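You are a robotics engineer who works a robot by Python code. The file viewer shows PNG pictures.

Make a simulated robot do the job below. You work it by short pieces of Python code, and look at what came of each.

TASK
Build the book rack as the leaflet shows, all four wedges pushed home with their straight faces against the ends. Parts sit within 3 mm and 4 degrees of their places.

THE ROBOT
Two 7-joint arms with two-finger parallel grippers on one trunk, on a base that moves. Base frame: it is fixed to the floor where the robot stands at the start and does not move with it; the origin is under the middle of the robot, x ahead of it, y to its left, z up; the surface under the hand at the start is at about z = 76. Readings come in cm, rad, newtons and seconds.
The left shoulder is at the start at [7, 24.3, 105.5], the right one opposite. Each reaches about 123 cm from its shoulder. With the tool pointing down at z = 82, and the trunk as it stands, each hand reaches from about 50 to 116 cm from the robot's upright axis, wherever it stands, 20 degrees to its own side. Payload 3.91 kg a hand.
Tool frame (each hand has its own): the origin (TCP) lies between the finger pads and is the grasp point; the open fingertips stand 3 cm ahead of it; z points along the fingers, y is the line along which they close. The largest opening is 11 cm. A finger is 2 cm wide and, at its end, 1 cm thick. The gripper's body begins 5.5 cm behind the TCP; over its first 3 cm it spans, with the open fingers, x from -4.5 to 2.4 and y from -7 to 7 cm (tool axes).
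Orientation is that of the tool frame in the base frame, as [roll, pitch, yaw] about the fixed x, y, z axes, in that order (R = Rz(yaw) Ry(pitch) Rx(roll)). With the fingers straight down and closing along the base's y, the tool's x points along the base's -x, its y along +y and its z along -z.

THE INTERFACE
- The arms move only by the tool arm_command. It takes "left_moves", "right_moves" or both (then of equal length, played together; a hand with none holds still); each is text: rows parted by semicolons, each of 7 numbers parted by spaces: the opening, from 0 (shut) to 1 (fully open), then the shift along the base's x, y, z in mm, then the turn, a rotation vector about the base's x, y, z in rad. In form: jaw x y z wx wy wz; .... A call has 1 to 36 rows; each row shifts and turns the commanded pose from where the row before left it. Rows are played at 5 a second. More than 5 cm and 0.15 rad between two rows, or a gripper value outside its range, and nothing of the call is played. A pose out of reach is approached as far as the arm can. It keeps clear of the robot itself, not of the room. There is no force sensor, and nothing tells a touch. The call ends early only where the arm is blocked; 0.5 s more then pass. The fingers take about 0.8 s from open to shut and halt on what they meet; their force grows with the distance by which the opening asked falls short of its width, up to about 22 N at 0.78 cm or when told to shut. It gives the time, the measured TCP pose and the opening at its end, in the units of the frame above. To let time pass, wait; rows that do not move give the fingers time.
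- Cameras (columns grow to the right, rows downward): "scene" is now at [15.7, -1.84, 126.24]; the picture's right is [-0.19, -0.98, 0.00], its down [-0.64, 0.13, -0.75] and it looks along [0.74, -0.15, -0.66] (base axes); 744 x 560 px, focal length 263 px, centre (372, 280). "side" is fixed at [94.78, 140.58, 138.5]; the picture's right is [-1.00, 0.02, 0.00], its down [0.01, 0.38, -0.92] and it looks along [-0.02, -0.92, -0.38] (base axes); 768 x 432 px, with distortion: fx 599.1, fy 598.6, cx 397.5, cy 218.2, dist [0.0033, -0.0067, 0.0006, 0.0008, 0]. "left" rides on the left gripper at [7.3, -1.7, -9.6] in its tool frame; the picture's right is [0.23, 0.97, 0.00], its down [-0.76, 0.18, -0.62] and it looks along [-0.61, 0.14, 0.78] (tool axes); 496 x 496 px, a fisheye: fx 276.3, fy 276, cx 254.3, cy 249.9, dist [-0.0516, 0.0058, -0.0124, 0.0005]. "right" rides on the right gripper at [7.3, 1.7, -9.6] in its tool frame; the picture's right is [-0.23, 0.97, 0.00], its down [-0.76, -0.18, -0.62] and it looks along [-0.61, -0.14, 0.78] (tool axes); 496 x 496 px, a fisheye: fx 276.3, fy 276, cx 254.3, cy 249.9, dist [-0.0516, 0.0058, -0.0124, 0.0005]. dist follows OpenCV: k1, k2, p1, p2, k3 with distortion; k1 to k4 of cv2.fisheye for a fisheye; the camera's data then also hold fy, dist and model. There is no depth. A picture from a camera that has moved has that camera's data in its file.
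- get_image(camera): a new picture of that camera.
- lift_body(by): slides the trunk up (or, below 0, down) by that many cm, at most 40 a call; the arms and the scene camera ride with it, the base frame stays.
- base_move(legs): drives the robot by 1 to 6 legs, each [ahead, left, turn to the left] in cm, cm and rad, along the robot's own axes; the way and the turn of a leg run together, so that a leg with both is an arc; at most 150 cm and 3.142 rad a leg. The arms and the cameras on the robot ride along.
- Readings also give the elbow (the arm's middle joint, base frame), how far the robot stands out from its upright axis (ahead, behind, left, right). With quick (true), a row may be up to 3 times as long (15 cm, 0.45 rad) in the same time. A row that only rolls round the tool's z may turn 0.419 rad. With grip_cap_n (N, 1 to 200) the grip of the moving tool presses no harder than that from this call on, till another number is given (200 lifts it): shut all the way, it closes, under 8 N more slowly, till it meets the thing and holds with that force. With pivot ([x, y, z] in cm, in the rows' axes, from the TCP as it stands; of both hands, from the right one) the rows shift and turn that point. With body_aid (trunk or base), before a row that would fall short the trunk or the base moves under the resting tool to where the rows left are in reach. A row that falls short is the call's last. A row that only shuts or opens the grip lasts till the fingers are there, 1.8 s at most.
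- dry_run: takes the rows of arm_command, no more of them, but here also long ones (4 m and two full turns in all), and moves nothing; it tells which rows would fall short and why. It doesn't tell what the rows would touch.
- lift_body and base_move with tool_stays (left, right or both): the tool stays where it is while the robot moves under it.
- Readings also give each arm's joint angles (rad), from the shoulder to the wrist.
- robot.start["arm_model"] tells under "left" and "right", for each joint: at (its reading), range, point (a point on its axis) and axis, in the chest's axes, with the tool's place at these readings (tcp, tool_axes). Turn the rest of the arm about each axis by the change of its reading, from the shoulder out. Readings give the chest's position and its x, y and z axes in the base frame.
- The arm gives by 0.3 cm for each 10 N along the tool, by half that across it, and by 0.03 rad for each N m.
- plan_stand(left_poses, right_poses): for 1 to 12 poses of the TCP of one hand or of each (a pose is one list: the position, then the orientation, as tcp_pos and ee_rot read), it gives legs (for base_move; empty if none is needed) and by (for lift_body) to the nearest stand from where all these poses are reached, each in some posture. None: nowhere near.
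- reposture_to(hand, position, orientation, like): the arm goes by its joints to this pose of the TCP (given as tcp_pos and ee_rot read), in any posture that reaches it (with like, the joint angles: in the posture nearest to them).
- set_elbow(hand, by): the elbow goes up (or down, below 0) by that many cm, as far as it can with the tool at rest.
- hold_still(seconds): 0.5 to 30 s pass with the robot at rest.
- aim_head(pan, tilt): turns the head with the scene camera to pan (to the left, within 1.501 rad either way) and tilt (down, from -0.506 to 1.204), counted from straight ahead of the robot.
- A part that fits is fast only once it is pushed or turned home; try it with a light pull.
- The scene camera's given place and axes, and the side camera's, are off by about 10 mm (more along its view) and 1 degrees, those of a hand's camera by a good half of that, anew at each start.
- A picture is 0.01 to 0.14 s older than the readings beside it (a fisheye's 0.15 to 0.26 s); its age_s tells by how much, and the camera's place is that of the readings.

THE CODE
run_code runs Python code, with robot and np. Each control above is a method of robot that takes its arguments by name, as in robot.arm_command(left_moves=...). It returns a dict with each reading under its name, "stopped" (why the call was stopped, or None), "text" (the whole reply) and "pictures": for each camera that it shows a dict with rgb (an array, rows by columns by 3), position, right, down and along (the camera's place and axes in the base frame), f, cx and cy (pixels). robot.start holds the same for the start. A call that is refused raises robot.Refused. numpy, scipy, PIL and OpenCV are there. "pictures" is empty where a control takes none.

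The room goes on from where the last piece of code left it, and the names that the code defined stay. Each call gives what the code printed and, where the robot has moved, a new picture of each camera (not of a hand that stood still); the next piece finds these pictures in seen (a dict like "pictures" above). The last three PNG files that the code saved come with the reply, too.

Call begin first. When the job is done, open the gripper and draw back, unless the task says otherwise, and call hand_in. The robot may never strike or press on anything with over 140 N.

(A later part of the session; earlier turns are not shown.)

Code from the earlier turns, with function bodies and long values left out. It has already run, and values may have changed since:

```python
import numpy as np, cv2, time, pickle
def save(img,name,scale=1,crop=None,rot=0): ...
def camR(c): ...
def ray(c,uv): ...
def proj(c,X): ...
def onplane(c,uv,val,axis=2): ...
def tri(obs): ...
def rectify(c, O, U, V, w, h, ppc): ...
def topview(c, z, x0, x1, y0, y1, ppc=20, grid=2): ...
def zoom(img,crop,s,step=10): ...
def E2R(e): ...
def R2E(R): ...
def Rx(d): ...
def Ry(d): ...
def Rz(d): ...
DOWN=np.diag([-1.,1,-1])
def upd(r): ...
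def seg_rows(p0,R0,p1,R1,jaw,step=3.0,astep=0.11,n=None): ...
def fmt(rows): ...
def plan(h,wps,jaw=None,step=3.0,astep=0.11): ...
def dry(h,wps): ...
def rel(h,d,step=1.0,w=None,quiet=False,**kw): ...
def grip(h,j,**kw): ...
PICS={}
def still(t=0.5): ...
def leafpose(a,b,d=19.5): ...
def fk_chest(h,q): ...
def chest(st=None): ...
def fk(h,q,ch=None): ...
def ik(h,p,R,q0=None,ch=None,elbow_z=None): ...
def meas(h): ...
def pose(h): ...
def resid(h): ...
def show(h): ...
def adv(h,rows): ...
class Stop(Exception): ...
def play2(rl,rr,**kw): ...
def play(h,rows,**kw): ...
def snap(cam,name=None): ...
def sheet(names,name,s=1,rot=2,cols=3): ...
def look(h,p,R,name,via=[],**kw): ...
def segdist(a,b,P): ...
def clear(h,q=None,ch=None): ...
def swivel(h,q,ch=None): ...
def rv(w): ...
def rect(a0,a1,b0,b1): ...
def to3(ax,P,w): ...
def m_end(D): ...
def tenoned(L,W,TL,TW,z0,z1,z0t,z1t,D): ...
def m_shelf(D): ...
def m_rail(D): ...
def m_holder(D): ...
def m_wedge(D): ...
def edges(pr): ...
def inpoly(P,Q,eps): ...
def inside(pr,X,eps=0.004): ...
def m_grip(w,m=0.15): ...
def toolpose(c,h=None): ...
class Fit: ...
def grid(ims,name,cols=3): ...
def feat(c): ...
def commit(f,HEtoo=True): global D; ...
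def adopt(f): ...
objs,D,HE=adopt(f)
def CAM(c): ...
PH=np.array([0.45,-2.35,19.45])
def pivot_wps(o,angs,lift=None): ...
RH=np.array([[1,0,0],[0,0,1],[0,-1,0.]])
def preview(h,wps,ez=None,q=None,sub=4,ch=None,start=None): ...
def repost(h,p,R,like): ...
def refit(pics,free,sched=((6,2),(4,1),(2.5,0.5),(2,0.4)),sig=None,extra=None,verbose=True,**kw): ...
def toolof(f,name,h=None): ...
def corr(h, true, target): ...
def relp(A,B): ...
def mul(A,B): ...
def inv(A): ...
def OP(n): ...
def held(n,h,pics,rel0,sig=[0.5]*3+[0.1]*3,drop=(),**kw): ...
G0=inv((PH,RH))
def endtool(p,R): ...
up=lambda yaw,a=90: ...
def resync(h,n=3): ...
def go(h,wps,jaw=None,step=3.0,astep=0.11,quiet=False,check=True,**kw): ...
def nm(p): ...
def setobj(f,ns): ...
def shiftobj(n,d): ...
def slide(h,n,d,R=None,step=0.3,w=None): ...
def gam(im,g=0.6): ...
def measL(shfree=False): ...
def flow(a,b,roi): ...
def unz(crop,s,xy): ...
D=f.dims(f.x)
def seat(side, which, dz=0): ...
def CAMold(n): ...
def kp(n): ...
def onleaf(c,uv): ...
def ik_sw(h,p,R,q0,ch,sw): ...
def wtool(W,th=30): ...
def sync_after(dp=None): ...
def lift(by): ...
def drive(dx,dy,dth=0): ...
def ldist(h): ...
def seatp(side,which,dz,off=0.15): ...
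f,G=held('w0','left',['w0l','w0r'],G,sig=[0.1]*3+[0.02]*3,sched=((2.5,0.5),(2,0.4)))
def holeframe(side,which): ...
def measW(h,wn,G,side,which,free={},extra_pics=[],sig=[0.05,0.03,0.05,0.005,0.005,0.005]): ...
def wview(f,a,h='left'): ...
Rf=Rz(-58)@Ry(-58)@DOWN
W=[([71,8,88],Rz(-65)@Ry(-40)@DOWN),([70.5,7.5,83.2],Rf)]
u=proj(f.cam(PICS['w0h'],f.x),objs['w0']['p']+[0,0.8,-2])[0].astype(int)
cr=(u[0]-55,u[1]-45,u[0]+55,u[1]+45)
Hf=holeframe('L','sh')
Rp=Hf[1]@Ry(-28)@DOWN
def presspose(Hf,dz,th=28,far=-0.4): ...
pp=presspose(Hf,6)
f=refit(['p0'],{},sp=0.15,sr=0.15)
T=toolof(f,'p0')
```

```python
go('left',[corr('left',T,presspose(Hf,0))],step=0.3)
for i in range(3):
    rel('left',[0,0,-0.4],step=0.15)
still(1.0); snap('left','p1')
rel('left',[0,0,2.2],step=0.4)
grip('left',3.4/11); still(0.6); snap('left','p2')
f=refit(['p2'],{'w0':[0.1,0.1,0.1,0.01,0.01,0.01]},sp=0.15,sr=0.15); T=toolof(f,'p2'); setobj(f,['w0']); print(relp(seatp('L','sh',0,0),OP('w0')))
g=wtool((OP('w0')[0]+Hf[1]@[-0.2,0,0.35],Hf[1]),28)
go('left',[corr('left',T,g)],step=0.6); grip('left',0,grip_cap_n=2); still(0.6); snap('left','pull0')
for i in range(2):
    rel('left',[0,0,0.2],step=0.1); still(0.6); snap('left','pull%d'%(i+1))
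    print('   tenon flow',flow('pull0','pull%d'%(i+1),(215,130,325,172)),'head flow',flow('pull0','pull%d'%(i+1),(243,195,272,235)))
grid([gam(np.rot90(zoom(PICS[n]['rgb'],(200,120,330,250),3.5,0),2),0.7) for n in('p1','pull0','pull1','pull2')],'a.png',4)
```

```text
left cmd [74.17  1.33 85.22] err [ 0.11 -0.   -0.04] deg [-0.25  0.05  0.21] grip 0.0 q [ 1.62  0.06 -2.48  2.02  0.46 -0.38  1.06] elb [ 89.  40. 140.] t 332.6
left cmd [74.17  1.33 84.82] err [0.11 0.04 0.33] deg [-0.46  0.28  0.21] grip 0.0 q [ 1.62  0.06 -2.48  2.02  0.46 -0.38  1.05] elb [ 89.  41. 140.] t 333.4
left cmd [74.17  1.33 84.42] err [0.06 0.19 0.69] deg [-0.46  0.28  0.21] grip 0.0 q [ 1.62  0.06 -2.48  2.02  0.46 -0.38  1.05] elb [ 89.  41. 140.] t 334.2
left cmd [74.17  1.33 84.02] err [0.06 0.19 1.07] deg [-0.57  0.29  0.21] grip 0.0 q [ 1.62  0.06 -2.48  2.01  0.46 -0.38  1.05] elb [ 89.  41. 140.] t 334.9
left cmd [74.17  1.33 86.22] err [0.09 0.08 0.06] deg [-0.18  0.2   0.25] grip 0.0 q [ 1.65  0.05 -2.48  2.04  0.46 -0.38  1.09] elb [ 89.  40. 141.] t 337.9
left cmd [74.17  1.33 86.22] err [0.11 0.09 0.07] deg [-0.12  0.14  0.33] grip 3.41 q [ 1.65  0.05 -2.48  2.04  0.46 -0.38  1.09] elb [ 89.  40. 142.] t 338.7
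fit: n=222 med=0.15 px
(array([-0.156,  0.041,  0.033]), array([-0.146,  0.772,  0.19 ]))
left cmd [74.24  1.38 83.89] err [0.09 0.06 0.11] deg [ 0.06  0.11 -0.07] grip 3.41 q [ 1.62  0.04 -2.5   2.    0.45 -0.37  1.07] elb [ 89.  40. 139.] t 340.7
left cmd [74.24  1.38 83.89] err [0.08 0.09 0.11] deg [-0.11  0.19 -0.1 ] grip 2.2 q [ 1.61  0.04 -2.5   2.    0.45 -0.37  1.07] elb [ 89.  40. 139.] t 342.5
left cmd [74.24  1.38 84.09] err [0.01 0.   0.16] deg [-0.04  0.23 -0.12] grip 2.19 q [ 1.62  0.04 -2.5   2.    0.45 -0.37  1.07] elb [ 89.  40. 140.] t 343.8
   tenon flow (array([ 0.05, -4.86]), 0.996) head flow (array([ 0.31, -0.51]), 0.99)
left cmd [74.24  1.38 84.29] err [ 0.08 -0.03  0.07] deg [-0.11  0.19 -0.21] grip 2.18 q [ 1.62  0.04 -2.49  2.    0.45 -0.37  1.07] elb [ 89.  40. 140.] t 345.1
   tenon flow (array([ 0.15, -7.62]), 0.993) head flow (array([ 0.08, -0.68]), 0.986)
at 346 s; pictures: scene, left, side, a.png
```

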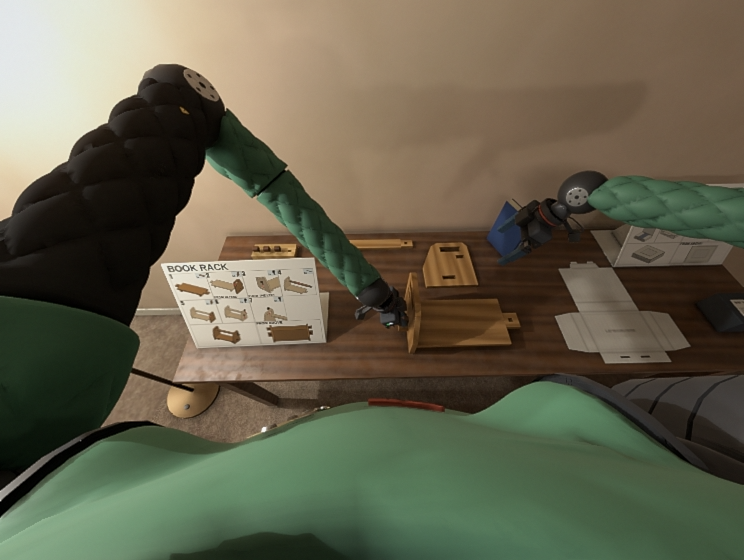

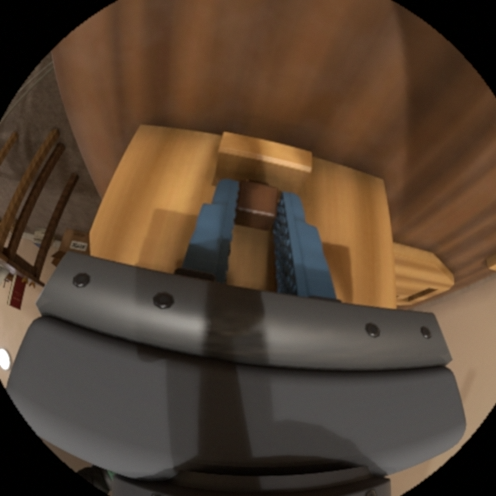

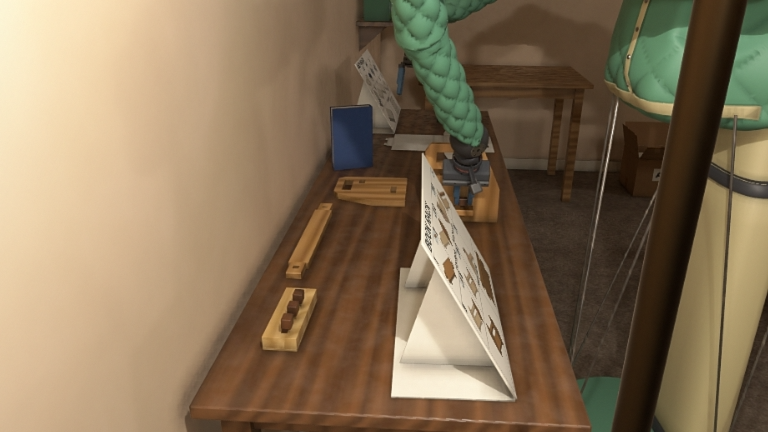

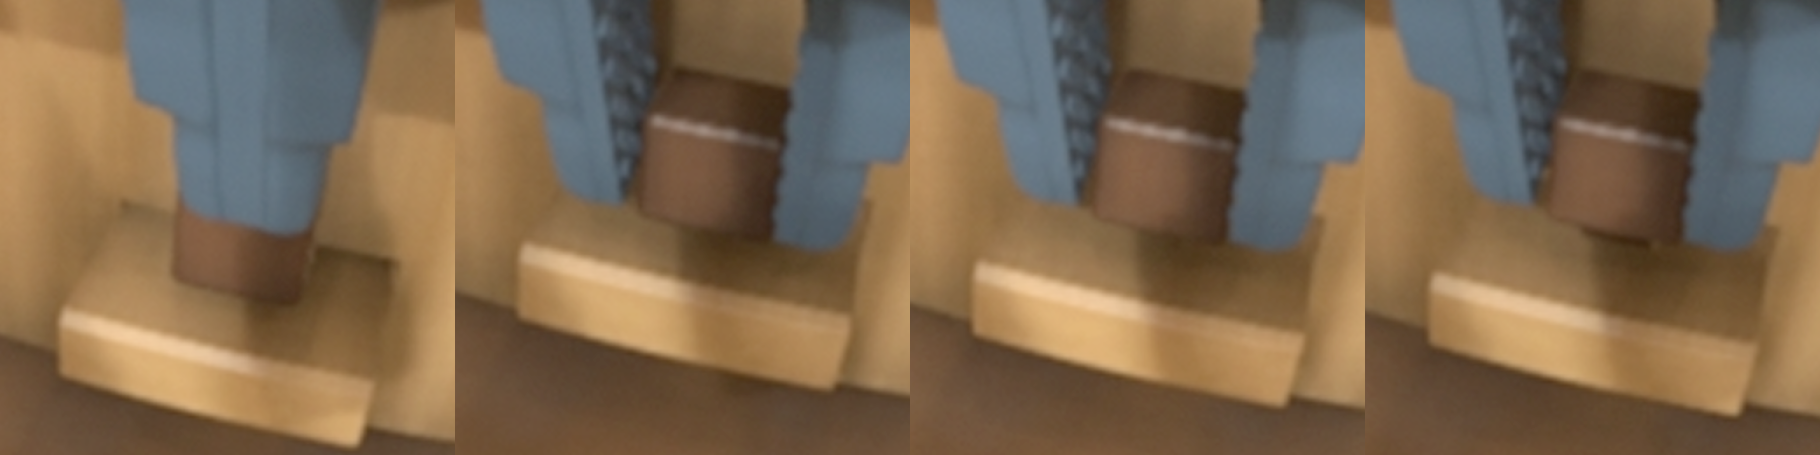

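```python
grip('left',0,grip_cap_n=200); rel('left',[0,0,-0.9],step=0.15); rel('left',[0,0,0.35],step=0.2); grip('left',4/11)
rel('left',Hf[1]@[-3,0,4],step=1.2); grip('left',1); still(0.6); snap('left','w0i')
f=refit(['w0i'],{'w0':[0.1,0.1,0.1,0.01,0.01,0.01]},sp=0.15,sr=0.15); setobj(f,['w0']); print(relp(seatp('L','sh',0,0),OP('w0')))
ra=OP('ra'); ims=[]
for n,s_ in(('l8',1),('l10',1),('l9',1),('l6',-1),('r7',-1),('r5',-1)):
    f=Fit([n],{'ra':dict(model='rail',p=ra[0],R=ra[1])},D,HE).run(((3,1),(2,0.5)),False)
    u=proj(f.cam(PICS[n],f.x),ra[0]+ra[1]@[0,s_*17,0.8])[0].astype(int); cr=(u[0]-22,u[1]-22,u[0]+22,u[1]+22)
    ims+=[gam(f.draw(n,7,cr,2),0.7)]
grid(ims,'a.png',6)
f=Fit(['l8','l10','l9','l6','l7','r7','r5','w0a','w0b'],{'ra':dict(model='rail',p=ra[0],R=ra[1],free=[0.05,0.05,0.02,0,0,0.003])},D,HE,freeD=['k0','k1','kw','rTL','rTW','rW']).run(((3,1),(2,0.5),(2,0.4)))
print({k:round(float(f.dims(f.x)[k]),2) for k in f.freeD},f.sd('D'))
```

```text
left cmd [74.24  1.38 84.29] err [0.09 0.   0.04] deg [-0.09  0.34 -0.29] grip 2.11 q [ 1.62  0.04 -2.49  2.    0.46 -0.36  1.07] elb [ 88.  39. 140.] t 346.3
left cmd [74.24  1.38 83.39] err [0.11 0.11 0.53] deg [-0.55  0.33 -0.27] grip 2.1 q [ 1.61  0.05 -2.49  1.99  0.45 -0.36  1.06] elb [ 89.  40. 139.] t 347.8
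left cmd [74.24  1.38 83.74] err [0.12 0.09 0.19] deg [-0.21  0.35 -0.18] grip 2.1 q [ 1.61  0.04 -2.49  2.    0.45 -0.36  1.06] elb [ 89.  40. 139.] t 348.4
left cmd [74.24  1.38 83.74] err [0.07 0.07 0.19] deg [-0.36 -0.11  0.18] grip 4.01 q [ 1.61  0.05 -2.49  2.    0.44 -0.38  1.06] elb [ 89.  40. 139.] t 349.0
left cmd [74.48  4.37 87.74] err [0.05 0.23 0.21] deg [-0.19 -0.12  0.18] grip 4.01 q [ 1.68  0.11 -2.5   2.09  0.46 -0.37  1.05] elb [ 88.  44. 143.] t 350.8
left cmd [74.48  4.37 87.74] err [0.13 0.22 0.21] deg [-0.11  0.08  0.19] grip 10.97 q [ 1.68  0.11 -2.5   2.09  0.46 -0.37  1.05] elb [ 89.  43. 143.] t 351.8
fit: n=152 med=0.14 px
(array([-0.161,  0.072,  0.042]), array([-0.101,  0.948,  0.127]))
fit: n=726 med=0.13 px
{'k0': 1.4, 'k1': 2.7, 'kw': 1.26, 'rTL': 4.72, 'rTW': 3.2, 'rW': 4.41} [0.042 0.038 0.045 0.025 0.017 0.014]
at 352 s; pictures: scene, left, side, a.png
```

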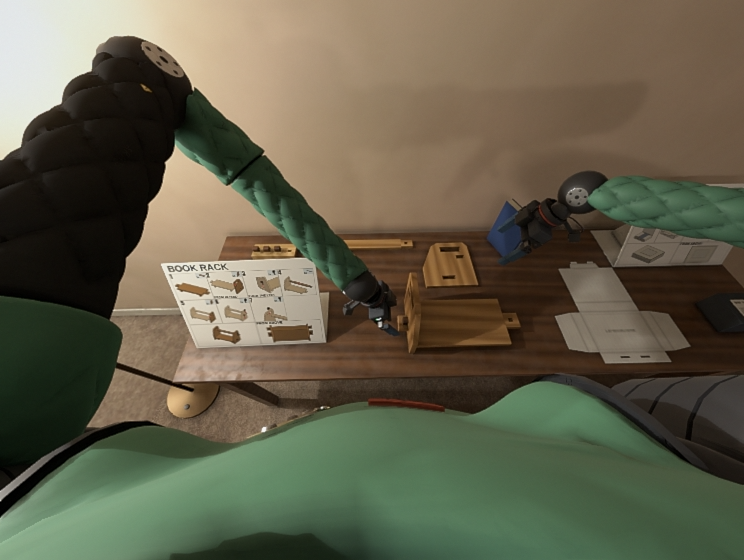

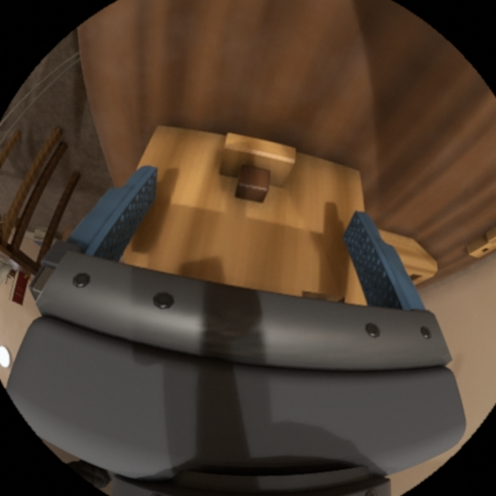

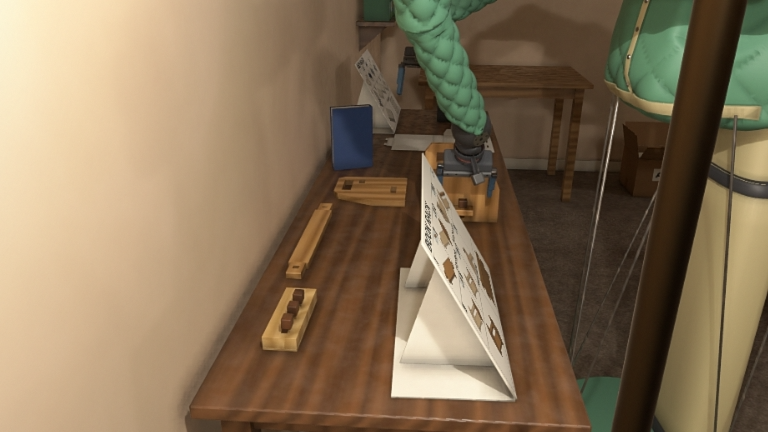

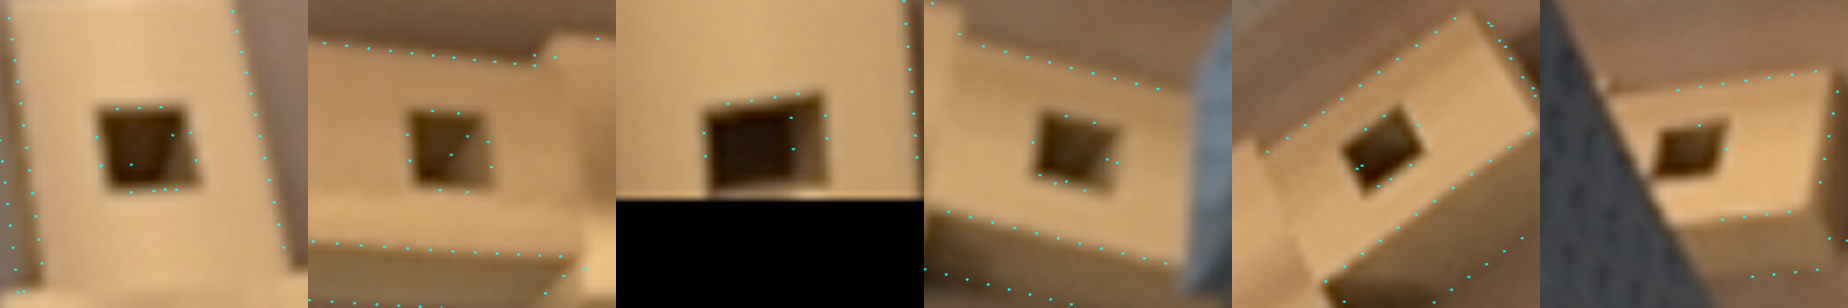

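```python
D.update(wx=1.8,k1=2.73)
objs['w0']['p'],objs['w0']['R']=seatp('L','sh',0,0.04)
go('left',[([80,8,108],Rz(-95)@Ry(-20)@DOWN)])
o=objs['e1']; o.pop('half',None); g0=mul(OP('e1'),(PH,RH)); S=OP('sh')
stage=S[0]+S[1]@[0.5,-15-4.7-7.5-0.8,0]; print(stage)
PW=pivot_wps(o,[20,40,60])
TW=[endtool([92,-22,78.5],up(-4,78)),endtool([93,-28,84],up(5,90)),endtool([86,-36,84],up(40)),endtool([75,-45,84],up(75)),endtool(stage+[0,0,3],S[1]),endtool(stage,S[1]),endtool(stage+[0,-6,0],S[1])]
cp,cR=chest()
for bx,by,dz in((27.9,15.8,0),(20,-8,-15),(20,-20,-15)):
    ch=(cp+[bx-27.9,by-15.8,dz],cR); print(bx,by,dz)
    preview('right',[(g0[0]+[-3,0,10],g0[1]),g0]+PW+TW,ez=ch[0][2]-8,ch=ch)
```

```text
left cmd [ 80.   8. 108.] err [ 0.01  0.17 -0.08] deg [-0.03  0.25 -0.06] grip 10.97 q [ 2.21  0.04 -2.55  2.22  1.57 -0.14  0.24] elb [ 80.  40. 170.] t 355.4
[ 70.908 -45.697  75.983]
27.9 15.8 0
[104.3 -22.5  89.1] err 0.00 [ 1.39  0.9  -1.93  1.6   1.43 -1.08 -0.75] elb [ 70. -50. 132.] wr [104. -22. 108.] leaf 44.4 42.7 book 12.6 8.0
[107.3 -22.5  79.1] err 0.00 [ 1.44  0.72 -2.23  1.38  1.61 -0.83 -0.82] elb [ 76. -43. 132.] wr [107. -22.  98.] leaf 45.5 44.0 book 7.9 8.0
[105.  -22.3  85.6] err 0.00 [ 1.4   0.92 -2.05  1.69  0.97 -0.8  -0.4 ] elb [ 69. -50. 132.] wr [ 99. -22. 103.] leaf 41.8 40.3 book 10.0 8.4
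[100.7 -22.   90.9] err 0.00 [ 1.36  1.06 -2.02  1.94  0.36 -0.86  0.01] elb [ 63. -55. 132.] wr [ 89. -21. 105.] leaf 39.5 38.0 book 13.6 8.9
[ 94.8 -21.6  94.4] err 0.00 [ 1.34  1.13 -2.11  2.11 -0.22 -1.04  0.38] elb [ 59. -57. 132.] wr [ 78. -20. 104.] leaf 39.3 37.6 book 19.0 9.7
[ 93.7 -22.6  98. ] err 0.00 [ 1.34  1.15 -2.19  2.13 -0.6  -1.21  0.57] elb [ 58. -58. 132.] wr [ 75. -21. 102.] leaf 40.6 38.6 book 20.3 8.7
[ 90.7 -28.7 103.4] err 0.00 [ 1.05  1.39 -1.84  2.15 -1.02 -0.99  0.7 ] elb [ 46. -62. 132.] wr [ 72. -30. 103.] leaf 50.2 46.1 book 19.3 5.1
[ 84.5 -37.9 103.4] err 0.01 [ 0.3   1.59 -1.11  1.94 -2.22 -0.77  1.8 ] elb [ 37. -64. 138.] wr [ 70. -50. 103.] leaf 69.9 53.6 book 20.1 4.1
[ 74.8 -47.4 103.4] err 0.01 [-0.25  1.67 -0.63  1.65 -2.86 -1.38  2.24] elb [ 38. -63. 142.] wr [ 70. -66. 103.] leaf 85.3 62.9 book 26.0 13.9
[ 71.2 -48.1  98.4] err 0.01 [-1.03  1.78 -0.06  1.56 -2.86 -1.55  2.05] elb [ 46. -62. 142.] wr [ 70. -67.  98.] leaf 86.4 64.0 book 26.4 17.1
[ 71.2 -48.1  95.4] err 1.09 [-1.15  1.81  0.    1.54 -2.84 -1.54  2.  ] elb [ 47. -62. 141.] wr [ 69. -67.  97.] leaf 86.3 63.9 book 26.7 17.5
[ 71.2 -54.1  95.4] err 1.87 [-1.15  1.79  0.    1.43 -2.85 -1.64  2.03] elb [ 46. -62. 141.] wr [ 69. -73.  97.] leaf 91.0 69.6 book 30.8 18.0
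20 -8 -15
[104.3 -22.5  89.1] err 0.00 [ 1.41  0.59 -1.65  1.53  1.44 -1.4  -0.55] elb [ 73. -60. 117.] wr [104. -22. 108.] leaf 44.4 42.7 book 8.4 8.0
[107.3 -22.5  79.1] err 0.00 [ 1.43  0.5  -1.87  1.36  1.52 -1.19 -0.61] elb [ 75. -56. 117.] wr [107. -22.  98.] leaf 45.5 44.0 book 2.6 8.0
[105.  -22.3  85.6] err 0.00 [ 1.41  0.63 -1.76  1.65  1.07 -1.18 -0.33] elb [ 72. -62. 117.] wr [ 99. -22. 103.] leaf 41.8 40.3 book 6.0 8.4
[100.7 -22.   90.9] err 0.00 [ 1.4   0.71 -1.74  1.91  0.63 -1.24 -0.06] elb [ 69. -66. 117.] wr [ 89. -21. 105.] leaf 39.5 38.0 book 10.9 8.9
[ 94.8 -21.6  94.4] err 0.00 [ 1.4   0.75 -1.83  2.12  0.19 -1.38  0.17] elb [ 68. -68. 117.] wr [ 78. -20. 104.] leaf 39.3 37.6 book 16.5 9.7
[ 93.7 -22.6  98. ] err 0.00 [ 1.41  0.77 -1.89  2.17 -0.16 -1.49  0.27] elb [ 67. -68. 117.] wr [ 75. -21. 102.] leaf 40.6 38.6 book 18.0 8.7
[ 90.7 -28.7 103.4] err 0.00 [ 1.36  0.99 -1.84  2.28 -0.46 -1.28  0.26] elb [ 58. -77. 117.] wr [ 72. -30. 103.] leaf 50.2 46.1 book 19.3 5.1
[ 84.5 -37.9 103.4] err 0.00 [ 0.91  1.39 -1.35  2.26 -1.24 -0.32  0.89] elb [ 38. -86. 117.] wr [ 70. -50. 103.] leaf 69.9 53.6 book 20.1 4.1
[ 74.8 -47.4 103.4] err 0.02 [-0.38  1.66 -0.14  2.1  -2.86 -0.84  2.47] elb [ 31. -87. 127.] wr [ 70. -66. 103.] leaf 85.3 62.9 book 26.0 14.0
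[ 71.2 -48.1  98.4] err 0.02 [-0.71  1.77  0.03  2.04 -2.86 -1.05  2.33] elb [ 36. -86. 130.] wr [ 70. -67.  98.] leaf 86.4 64.0 book 26.3 17.1
[ 71.2 -48.1  95.4] err 0.02 [-0.91  1.77  0.18  2.01 -2.86 -1.05  2.29] elb [ 37. -86. 129.] wr [ 70. -67.  95.] leaf 86.4 63.9 book 26.3 17.1
[ 71.2 -54.1  95.4] err 0.02 [-0.72  1.78 -0.04  1.92 -2.86 -1.18  2.29] elb [ 36. -86. 130.] wr [ 70. -73.  95.] leaf 92.3 69.8 book 30.3 17.4
20 -20 -15
[104.3 -22.5  89.1] err 0.00 [ 1.42  0.41 -1.67  1.45  1.45 -1.4  -0.44] elb [ 77. -63. 117.] wr [104. -22. 108.] leaf 44.4 42.7 book 8.2 8.0
[107.3 -22.5  79.1] err 0.00 [ 1.44  0.32 -1.9   1.28  1.55 -1.19 -0.52] elb [ 78. -59. 117.] wr [107. -22.  98.] leaf 45.5 44.0 book 2.2 8.0
[105.  -22.3  85.6] err 0.00 [ 1.43  0.43 -1.78  1.58  1.08 -1.21 -0.22] elb [ 76. -65. 117.] wr [ 99. -22. 103.] leaf 41.8 40.3 book 5.3 8.4
[100.7 -22.   90.9] err 0.00 [ 1.42  0.5  -1.77  1.83  0.65 -1.32  0.04] elb [ 75. -68. 117.] wr [ 89. -21. 105.] leaf 39.5 38.0 book 9.9 8.9
[ 94.8 -21.6  94.4] err 0.00 [ 1.43  0.51 -1.85  2.03  0.25 -1.51  0.25] elb [ 75. -69. 117.] wr [ 78. -20. 104.] leaf 39.3 37.6 book 14.9 9.7
[ 93.7 -22.6  98. ] err 0.00 [ 1.43  0.52 -1.91  2.09 -0.08 -1.64  0.3 ] elb [ 75. -69. 117.] wr [ 75. -21. 102.] leaf 40.6 38.6 book 16.2 8.7
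[ 90.7 -28.7 103.4] err 0.00 [ 1.41  0.72 -1.89  2.24 -0.38 -1.49  0.25] elb [ 69. -78. 117.] wr [ 72. -30. 103.] leaf 50.2 46.1 book 19.0 5.1
[ 84.5 -37.9 103.4] err 0.00 [ 1.27  1.17 -1.76  2.32 -0.82 -0.56  0.48] elb [ 49. -94. 117.] wr [ 70. -50. 103.] leaf 69.9 53.6 book 20.1 4.1
[ 74.8 -47.4 103.4] err 0.01 [ 1.38  1.44 -1.86  2.23 -2.86 -0.57  2.45] elb [ 37. -98. 122.] wr [ 70. -66. 103.] leaf 85.3 62.9 book 26.0 14.0
[ 71.2 -48.1  98.4] err 0.01 [ 1.79  1.36 -2.42  2.17 -2.86 -0.78  2.34] elb [ 40. -98. 125.] wr [ 70. -67.  98.] leaf 86.4 64.0 book 26.3 17.1
[ 71.2 -48.1  95.4] err 0.01 [ 1.65  1.35 -2.33  2.14 -2.86 -0.79  2.29] elb [ 41. -97. 123.] wr [ 70. -67.  95.] leaf 86.4 63.9 book 26.3 17.1
[ 71.2 -54.1  95.4] err 0.69 [ 1.87  1.38 -2.57  2.08 -2.86 -0.92  2.29] elb [ 39. -98. 125.] wr [ 70. -73.  95.] leaf 92.0 69.5 book 30.1 17.1
at 355 s; pictures: scene, left, side
```

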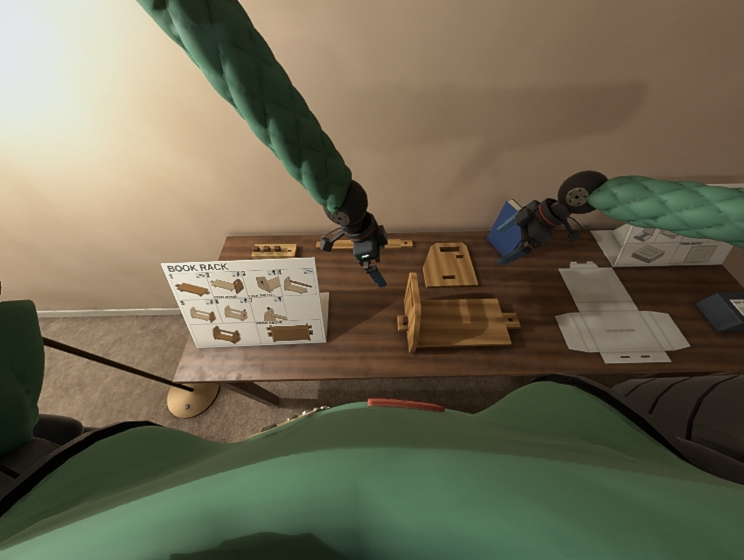

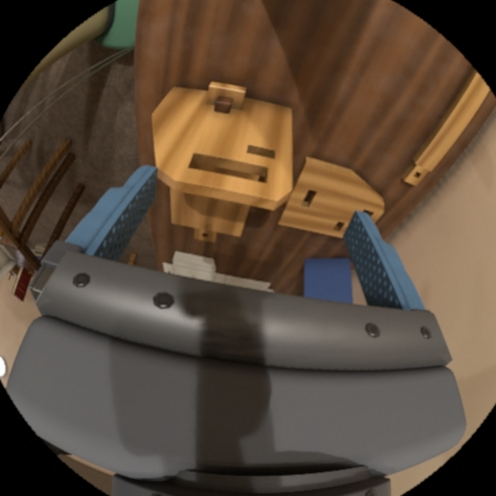

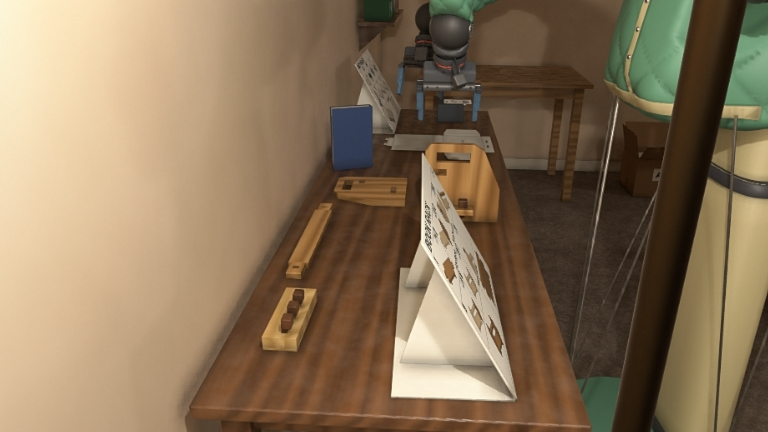

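```python
go('left',[([88,6,108],Rz(-95)@DOWN)]); upd(robot.set_elbow(hand='left',by=-20)); show('left')
grip('right',3.7/11)
go('right',[([98,-23,100],g0[1]),(g0[0]+[-2,0,9],g0[1])]); print(clear('right'))
look('right',g0[0]+[0,0,2.8],g0[1],'c1',step=1.5); print(clear('right'))
f=refit(['c1'],{},sp=0.15,sr=0.15); T=toolof(f,'c1'); print(relp(g0,T))
grid([f.draw('c1',1.6)],'a.png',1)
```

```text
left cmd [ 88.   6. 108.] err [ 0.17 -0.06  0.1 ] deg [-0.12 -0.02 -0.03] grip 10.97 q [ 2.05  0.09 -2.34  1.98  1.84 -0.76 -0.07] elb [ 84.  42. 163.] t 357.5
left cmd [ 88.   6. 108.] err [ 0.07 -0.02  0.11] deg [-0.12 -0.02 -0.03] grip 10.97 q [ 1.64  0.34 -1.88  1.98  1.5  -1.27 -0.01] elb [ 87.  54. 142.] t 359.4
right cmd [ 84. -28. 106.] err [-0.18  0.05 -0.23] deg [ 0.05  0.18 -0.04] grip 3.69 q [ 1.76  1.5  -2.12  2.17  1.64 -0.9  -0.66] elb [ 41. -62. 139.] t 360.5
right cmd [105.26 -22.48  88.13] err [-0.22  0.07  0.15] deg [0.19 0.25 0.14] grip 3.69 q [ 1.52  0.87 -2.13  1.61  1.5  -0.97 -0.74] elb [ 72. -48. 137.] t 363.6
{'leaf': (np.float64(44.5), np.float64(42.7)), 'book': (np.float64(12.9), np.float64(8.0))}
right cmd [107.26 -22.48  81.93] err [-0.04 -0.05  0.27] deg [0.18 0.14 0.14] grip 3.69 q [ 1.45  0.79 -2.15  1.47  1.54 -0.9  -0.78] elb [ 74. -45. 133.] t 365.3
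{'leaf': (np.float64(45.1), np.float64(43.6)), 'book': (np.float64(9.5), np.float64(8.0))}
fit: n=283 med=0.15 px
(array([-0.009, -0.045, -2.978]), array([-0.118, -0.163, -0.085]))
at 366 s; pictures: scene, right, left, side, a.png
```

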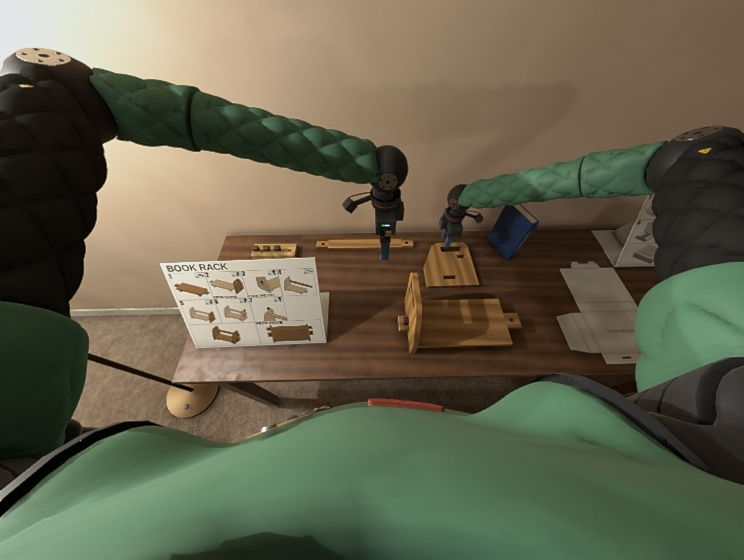

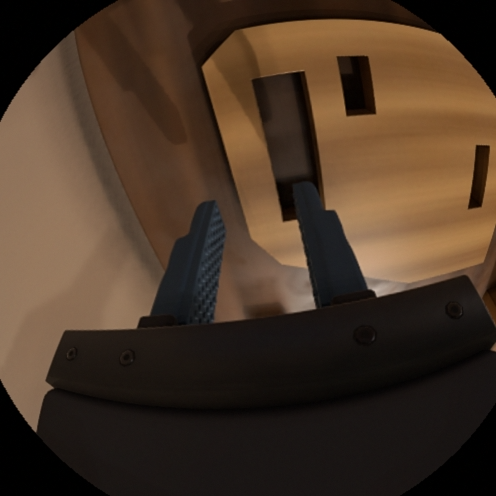

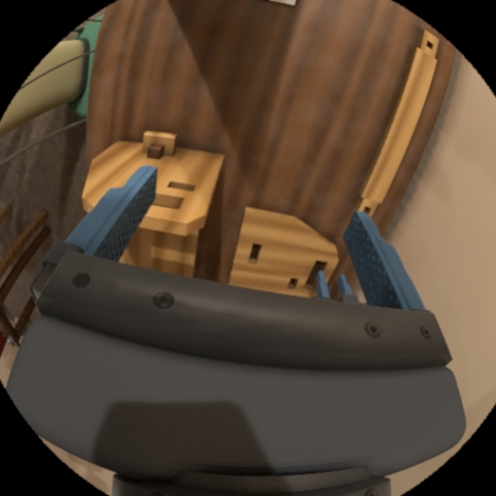

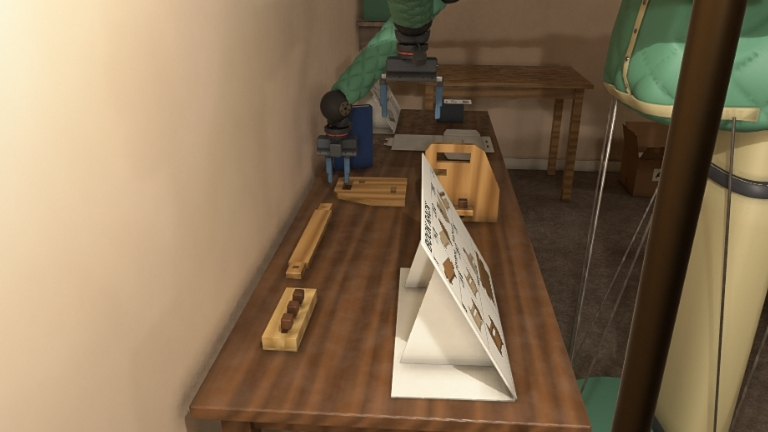

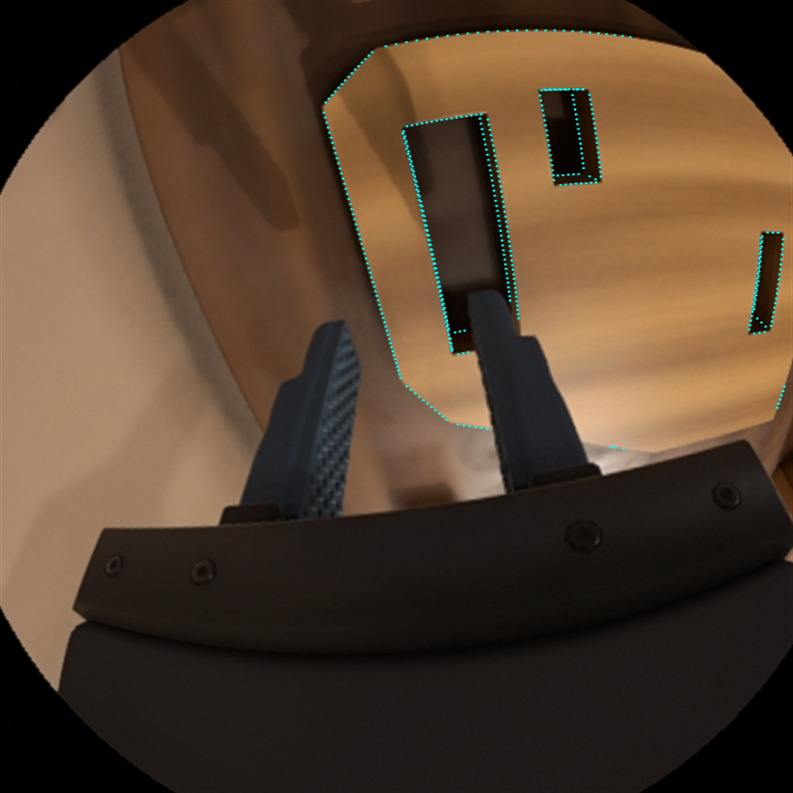

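```python
tp=corr('right',T,g0); tp=(tp[0]+[0,0,0.03],tp[1]); OFF=(tp[0]-g0[0],tp[1]@g0[1].T)
go('right',[tp],step=0.8); grip('right',0); print(clear('right'))
PW=[(p+OFF[0],OFF[1]@R) for p,R in pivot_wps(objs['e1'],np.arange(5,66,5),[0.05]*13)]
go('right',PW,astep=0.09)
Est=(np.array([91.5,-21,75.983]),up(-4.5))
go('right',[endtool([90.5,-21,77.5],up(-4.5,80)),endtool(Est[0]+[0,0,0.6],Est[1])],step=1.2,astep=0.06)
go('left',[([91,3,103],Rz(-95)@Ry(-25)@DOWN)])
still(0.6); snap('right','c2'); snap('left','c2l')
f,G1=held('e1','right',['c2','c2l'],G0,sp=0.12,sr=0.12); print(inv(G1)[0],relp(G0,G1)[1])
T=toolof(f,'c2'); print('end vs plan',relp(Est,mul(T,G1)))
grid([f.draw('c2',1.5),f.draw('c2l',1.5)],'a.png',2)
```

```text
right cmd [107.22 -22.49  78.98] err [-0.1  -0.06  0.07] deg [0.35 0.24 0.23] grip 3.69 q [ 1.4   0.77 -2.14  1.43  1.53 -0.87 -0.8 ] elb [ 74. -44. 131.] t 367.1
right cmd [107.22 -22.49  78.98] err [-0.07 -0.03  0.07] deg [-0.01 -0.03  0.11] grip 2.08 q [ 1.41  0.76 -2.15  1.42  1.53 -0.86 -0.79] elb [ 74. -44. 131.] t 368.0
{'leaf': (np.float64(45.1), np.float64(43.6)), 'book': (np.float64(7.9), np.float64(8.1))}
right cmd [ 93.17 -21.49  94.84] err [-0.14  0.24  0.07] deg [-0.09 -0.28 -0.23] grip 2.08 q [ 1.18  1.19 -1.96  2.17 -0.36 -1.1   0.37] elb [ 55. -58. 130.] t 371.0
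right cmd [ 89.12 -21.26  96.03] err [-0.19 -0.11 -0.  ] deg [ 0.    0.07 -0.21] grip 2.08 q [ 1.01  1.17 -1.96  2.14 -0.92 -1.38  0.58] elb [ 54. -57. 126.] t 373.2
left cmd [ 91.   3. 103.] err [0.2  0.06 0.04] deg [ 0.25  0.06 -0.07] grip 10.97 q [ 1.44  0.44 -1.8   1.92  1.43 -0.92 -0.17] elb [ 85.  60. 133.] t 374.7
fit: n=639 med=0.19 px
[ 0.426 -2.264 19.482] [-0.322 -0.009  0.306]
end vs plan (array([ 0.009, -0.36 ,  0.584]), array([-0.238,  0.054,  0.166]))
at 375 s; pictures: scene, right, left, side, a.png
```

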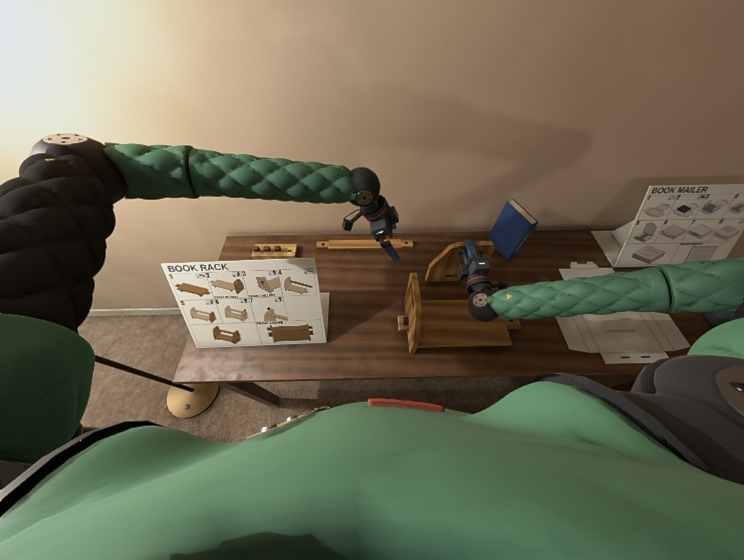

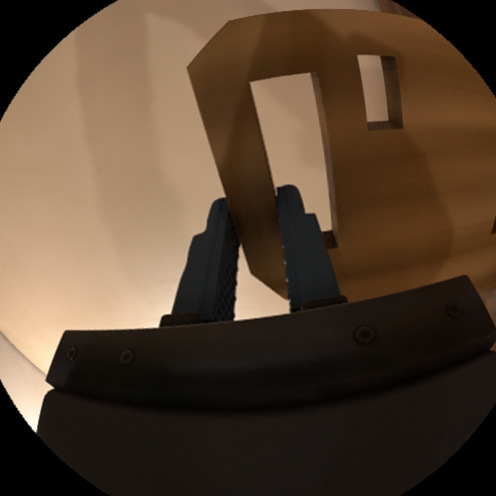

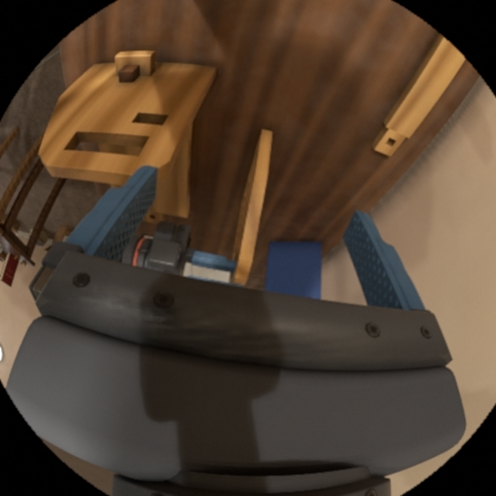

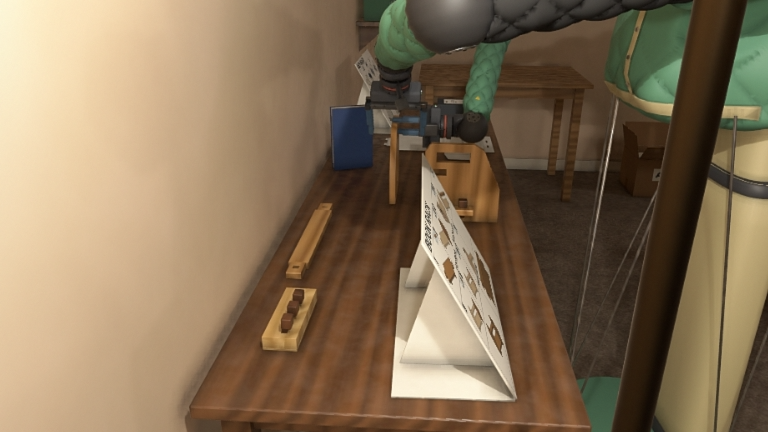

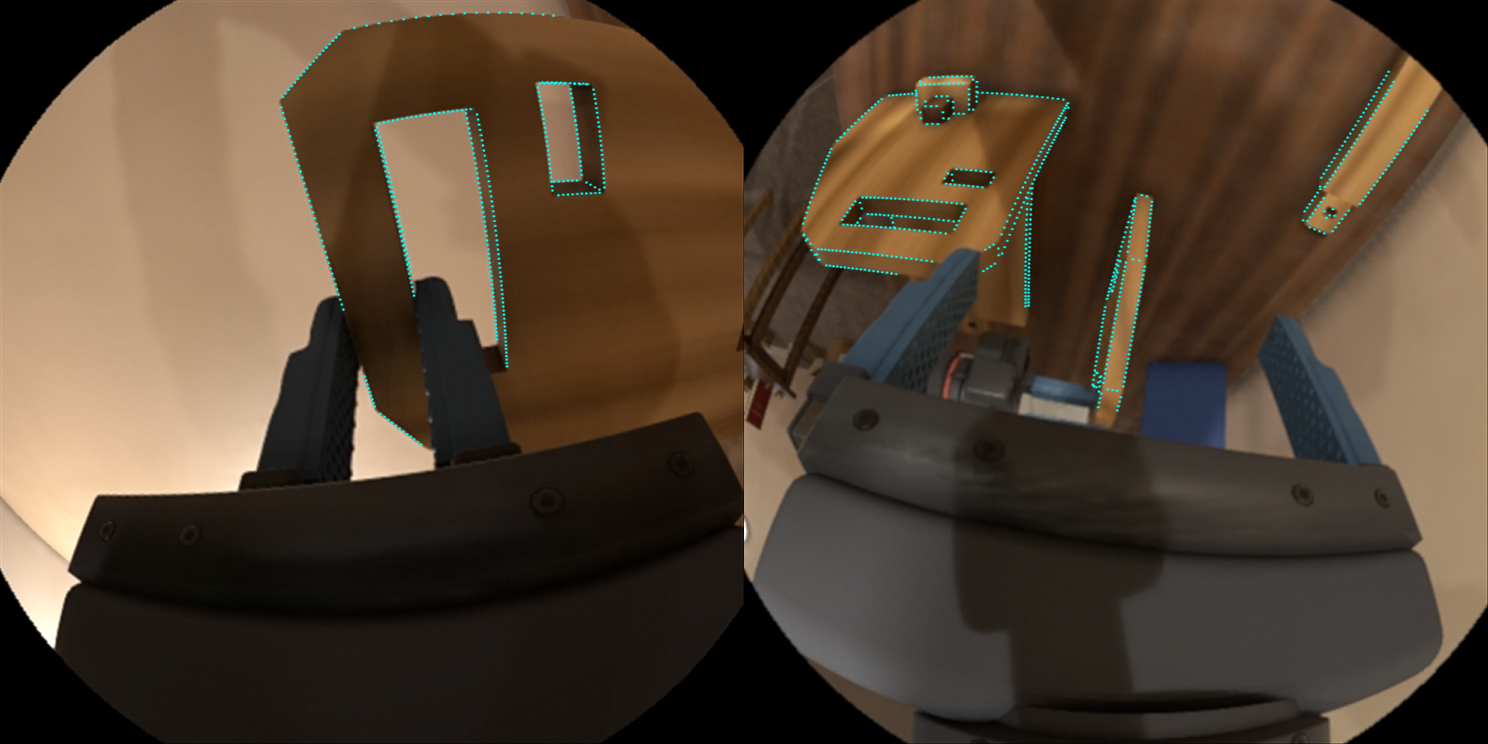

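```python
En=mul(T,G1); Et=(np.array([En[0][0],En[0][1],75.983-0.1]),Est[1])
go('right',[corr('right',T,mul(Et,inv(G1)))],step=0.15)
objs['e1']['p'],objs['e1']['R']=Et[0]+[0,0,0.1],Et[1]
E=OP('e1'); Rg=E[1]@Ry(-15)@DOWN; gp=E[0]+E[1]@[-7.2,0,15.8]
grip('left',4.5/11)
go('left',[(gp+E[1]@[-3,0,8],Rg),(gp,Rg)],step=1.8); still(0.6); snap('left','c3')
f=refit(['c3'],{'e1':[0.3]*3+[0.02]*3},sp=0.12,sr=0.12); print(relp(E,f.opose('e1',f.x)))
grip('right',3.7/11); still(0.6)
p,R=pose('right'); go('right',[(p-R[:,2]*3,None)],step=0.8); go('right',[(p-R[:,2]*6+[0,0,1],None)])
still(0.6); snap('left','c4'); snap('right','c4r')
f=refit(['c4','c4r'],{'e1':[0.3,0.3,0,0,0,0.03]},sp=0.12,sr=0.12); setobj(f,['e1']); print(relp(E,OP('e1')))
grid([f.draw('c4',1.5),f.draw('c4r',1.5)],'a.png',2)
```

```text
right cmd [ 89.04 -21.23  95.34] err [-0.15 -0.1   0.08] deg [ 0.05 -0.04  0.01] grip 2.08 q [ 1.    1.16 -1.96  2.13 -0.93 -1.39  0.59] elb [ 54. -57. 125.] t 376.7
left cmd [ 91.   3. 103.] err [0.31 0.06 0.11] deg [ 0.02  0.03 -0.05] grip 4.53 q [ 1.44  0.44 -1.8   1.92  1.43 -0.91 -0.18] elb [ 85.  59. 132.] t 377.7
left cmd [ 91.71 -13.8   91.78] err [0.12 0.   0.28] deg [0.05 0.03 0.03] grip 4.53 q [ 1.36  0.05 -1.88  1.54  1.37 -0.99 -0.09] elb [ 88.  38. 127.] t 381.2
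fit: n=266 med=0.13 px
(array([ 0.035,  0.086, -0.043]), array([-0.1  ,  0.015,  0.202]))
right cmd [ 89.04 -21.23  95.34] err [-0.16 -0.08  0.13] deg [0.13 0.3  0.07] grip 3.64 q [ 1.    1.16 -1.96  2.13 -0.92 -1.39  0.59] elb [ 55. -57. 125.] t 382.3
right cmd [ 86.05 -20.99  95.33] err [-0.06  0.05  0.09] deg [0.13 0.3  0.07] grip 3.64 q [ 0.98  1.18 -1.99  2.17 -0.96 -1.43  0.58] elb [ 53. -57. 126.] t 384.2
right cmd [ 83.06 -20.75  96.32] err [ 0.15 -0.01  0.05] deg [0.13 0.3  0.07] grip 3.64 q [ 0.96  1.2  -1.99  2.22 -0.98 -1.45  0.56] elb [ 52. -58. 126.] t 385.2
fit: n=545 med=0.20 px
(array([0.021, 0.091, 0.   ]), array([ 0.   , -0.   ,  0.167]))
at 386 s; pictures: scene, right, left, side, a.png
```

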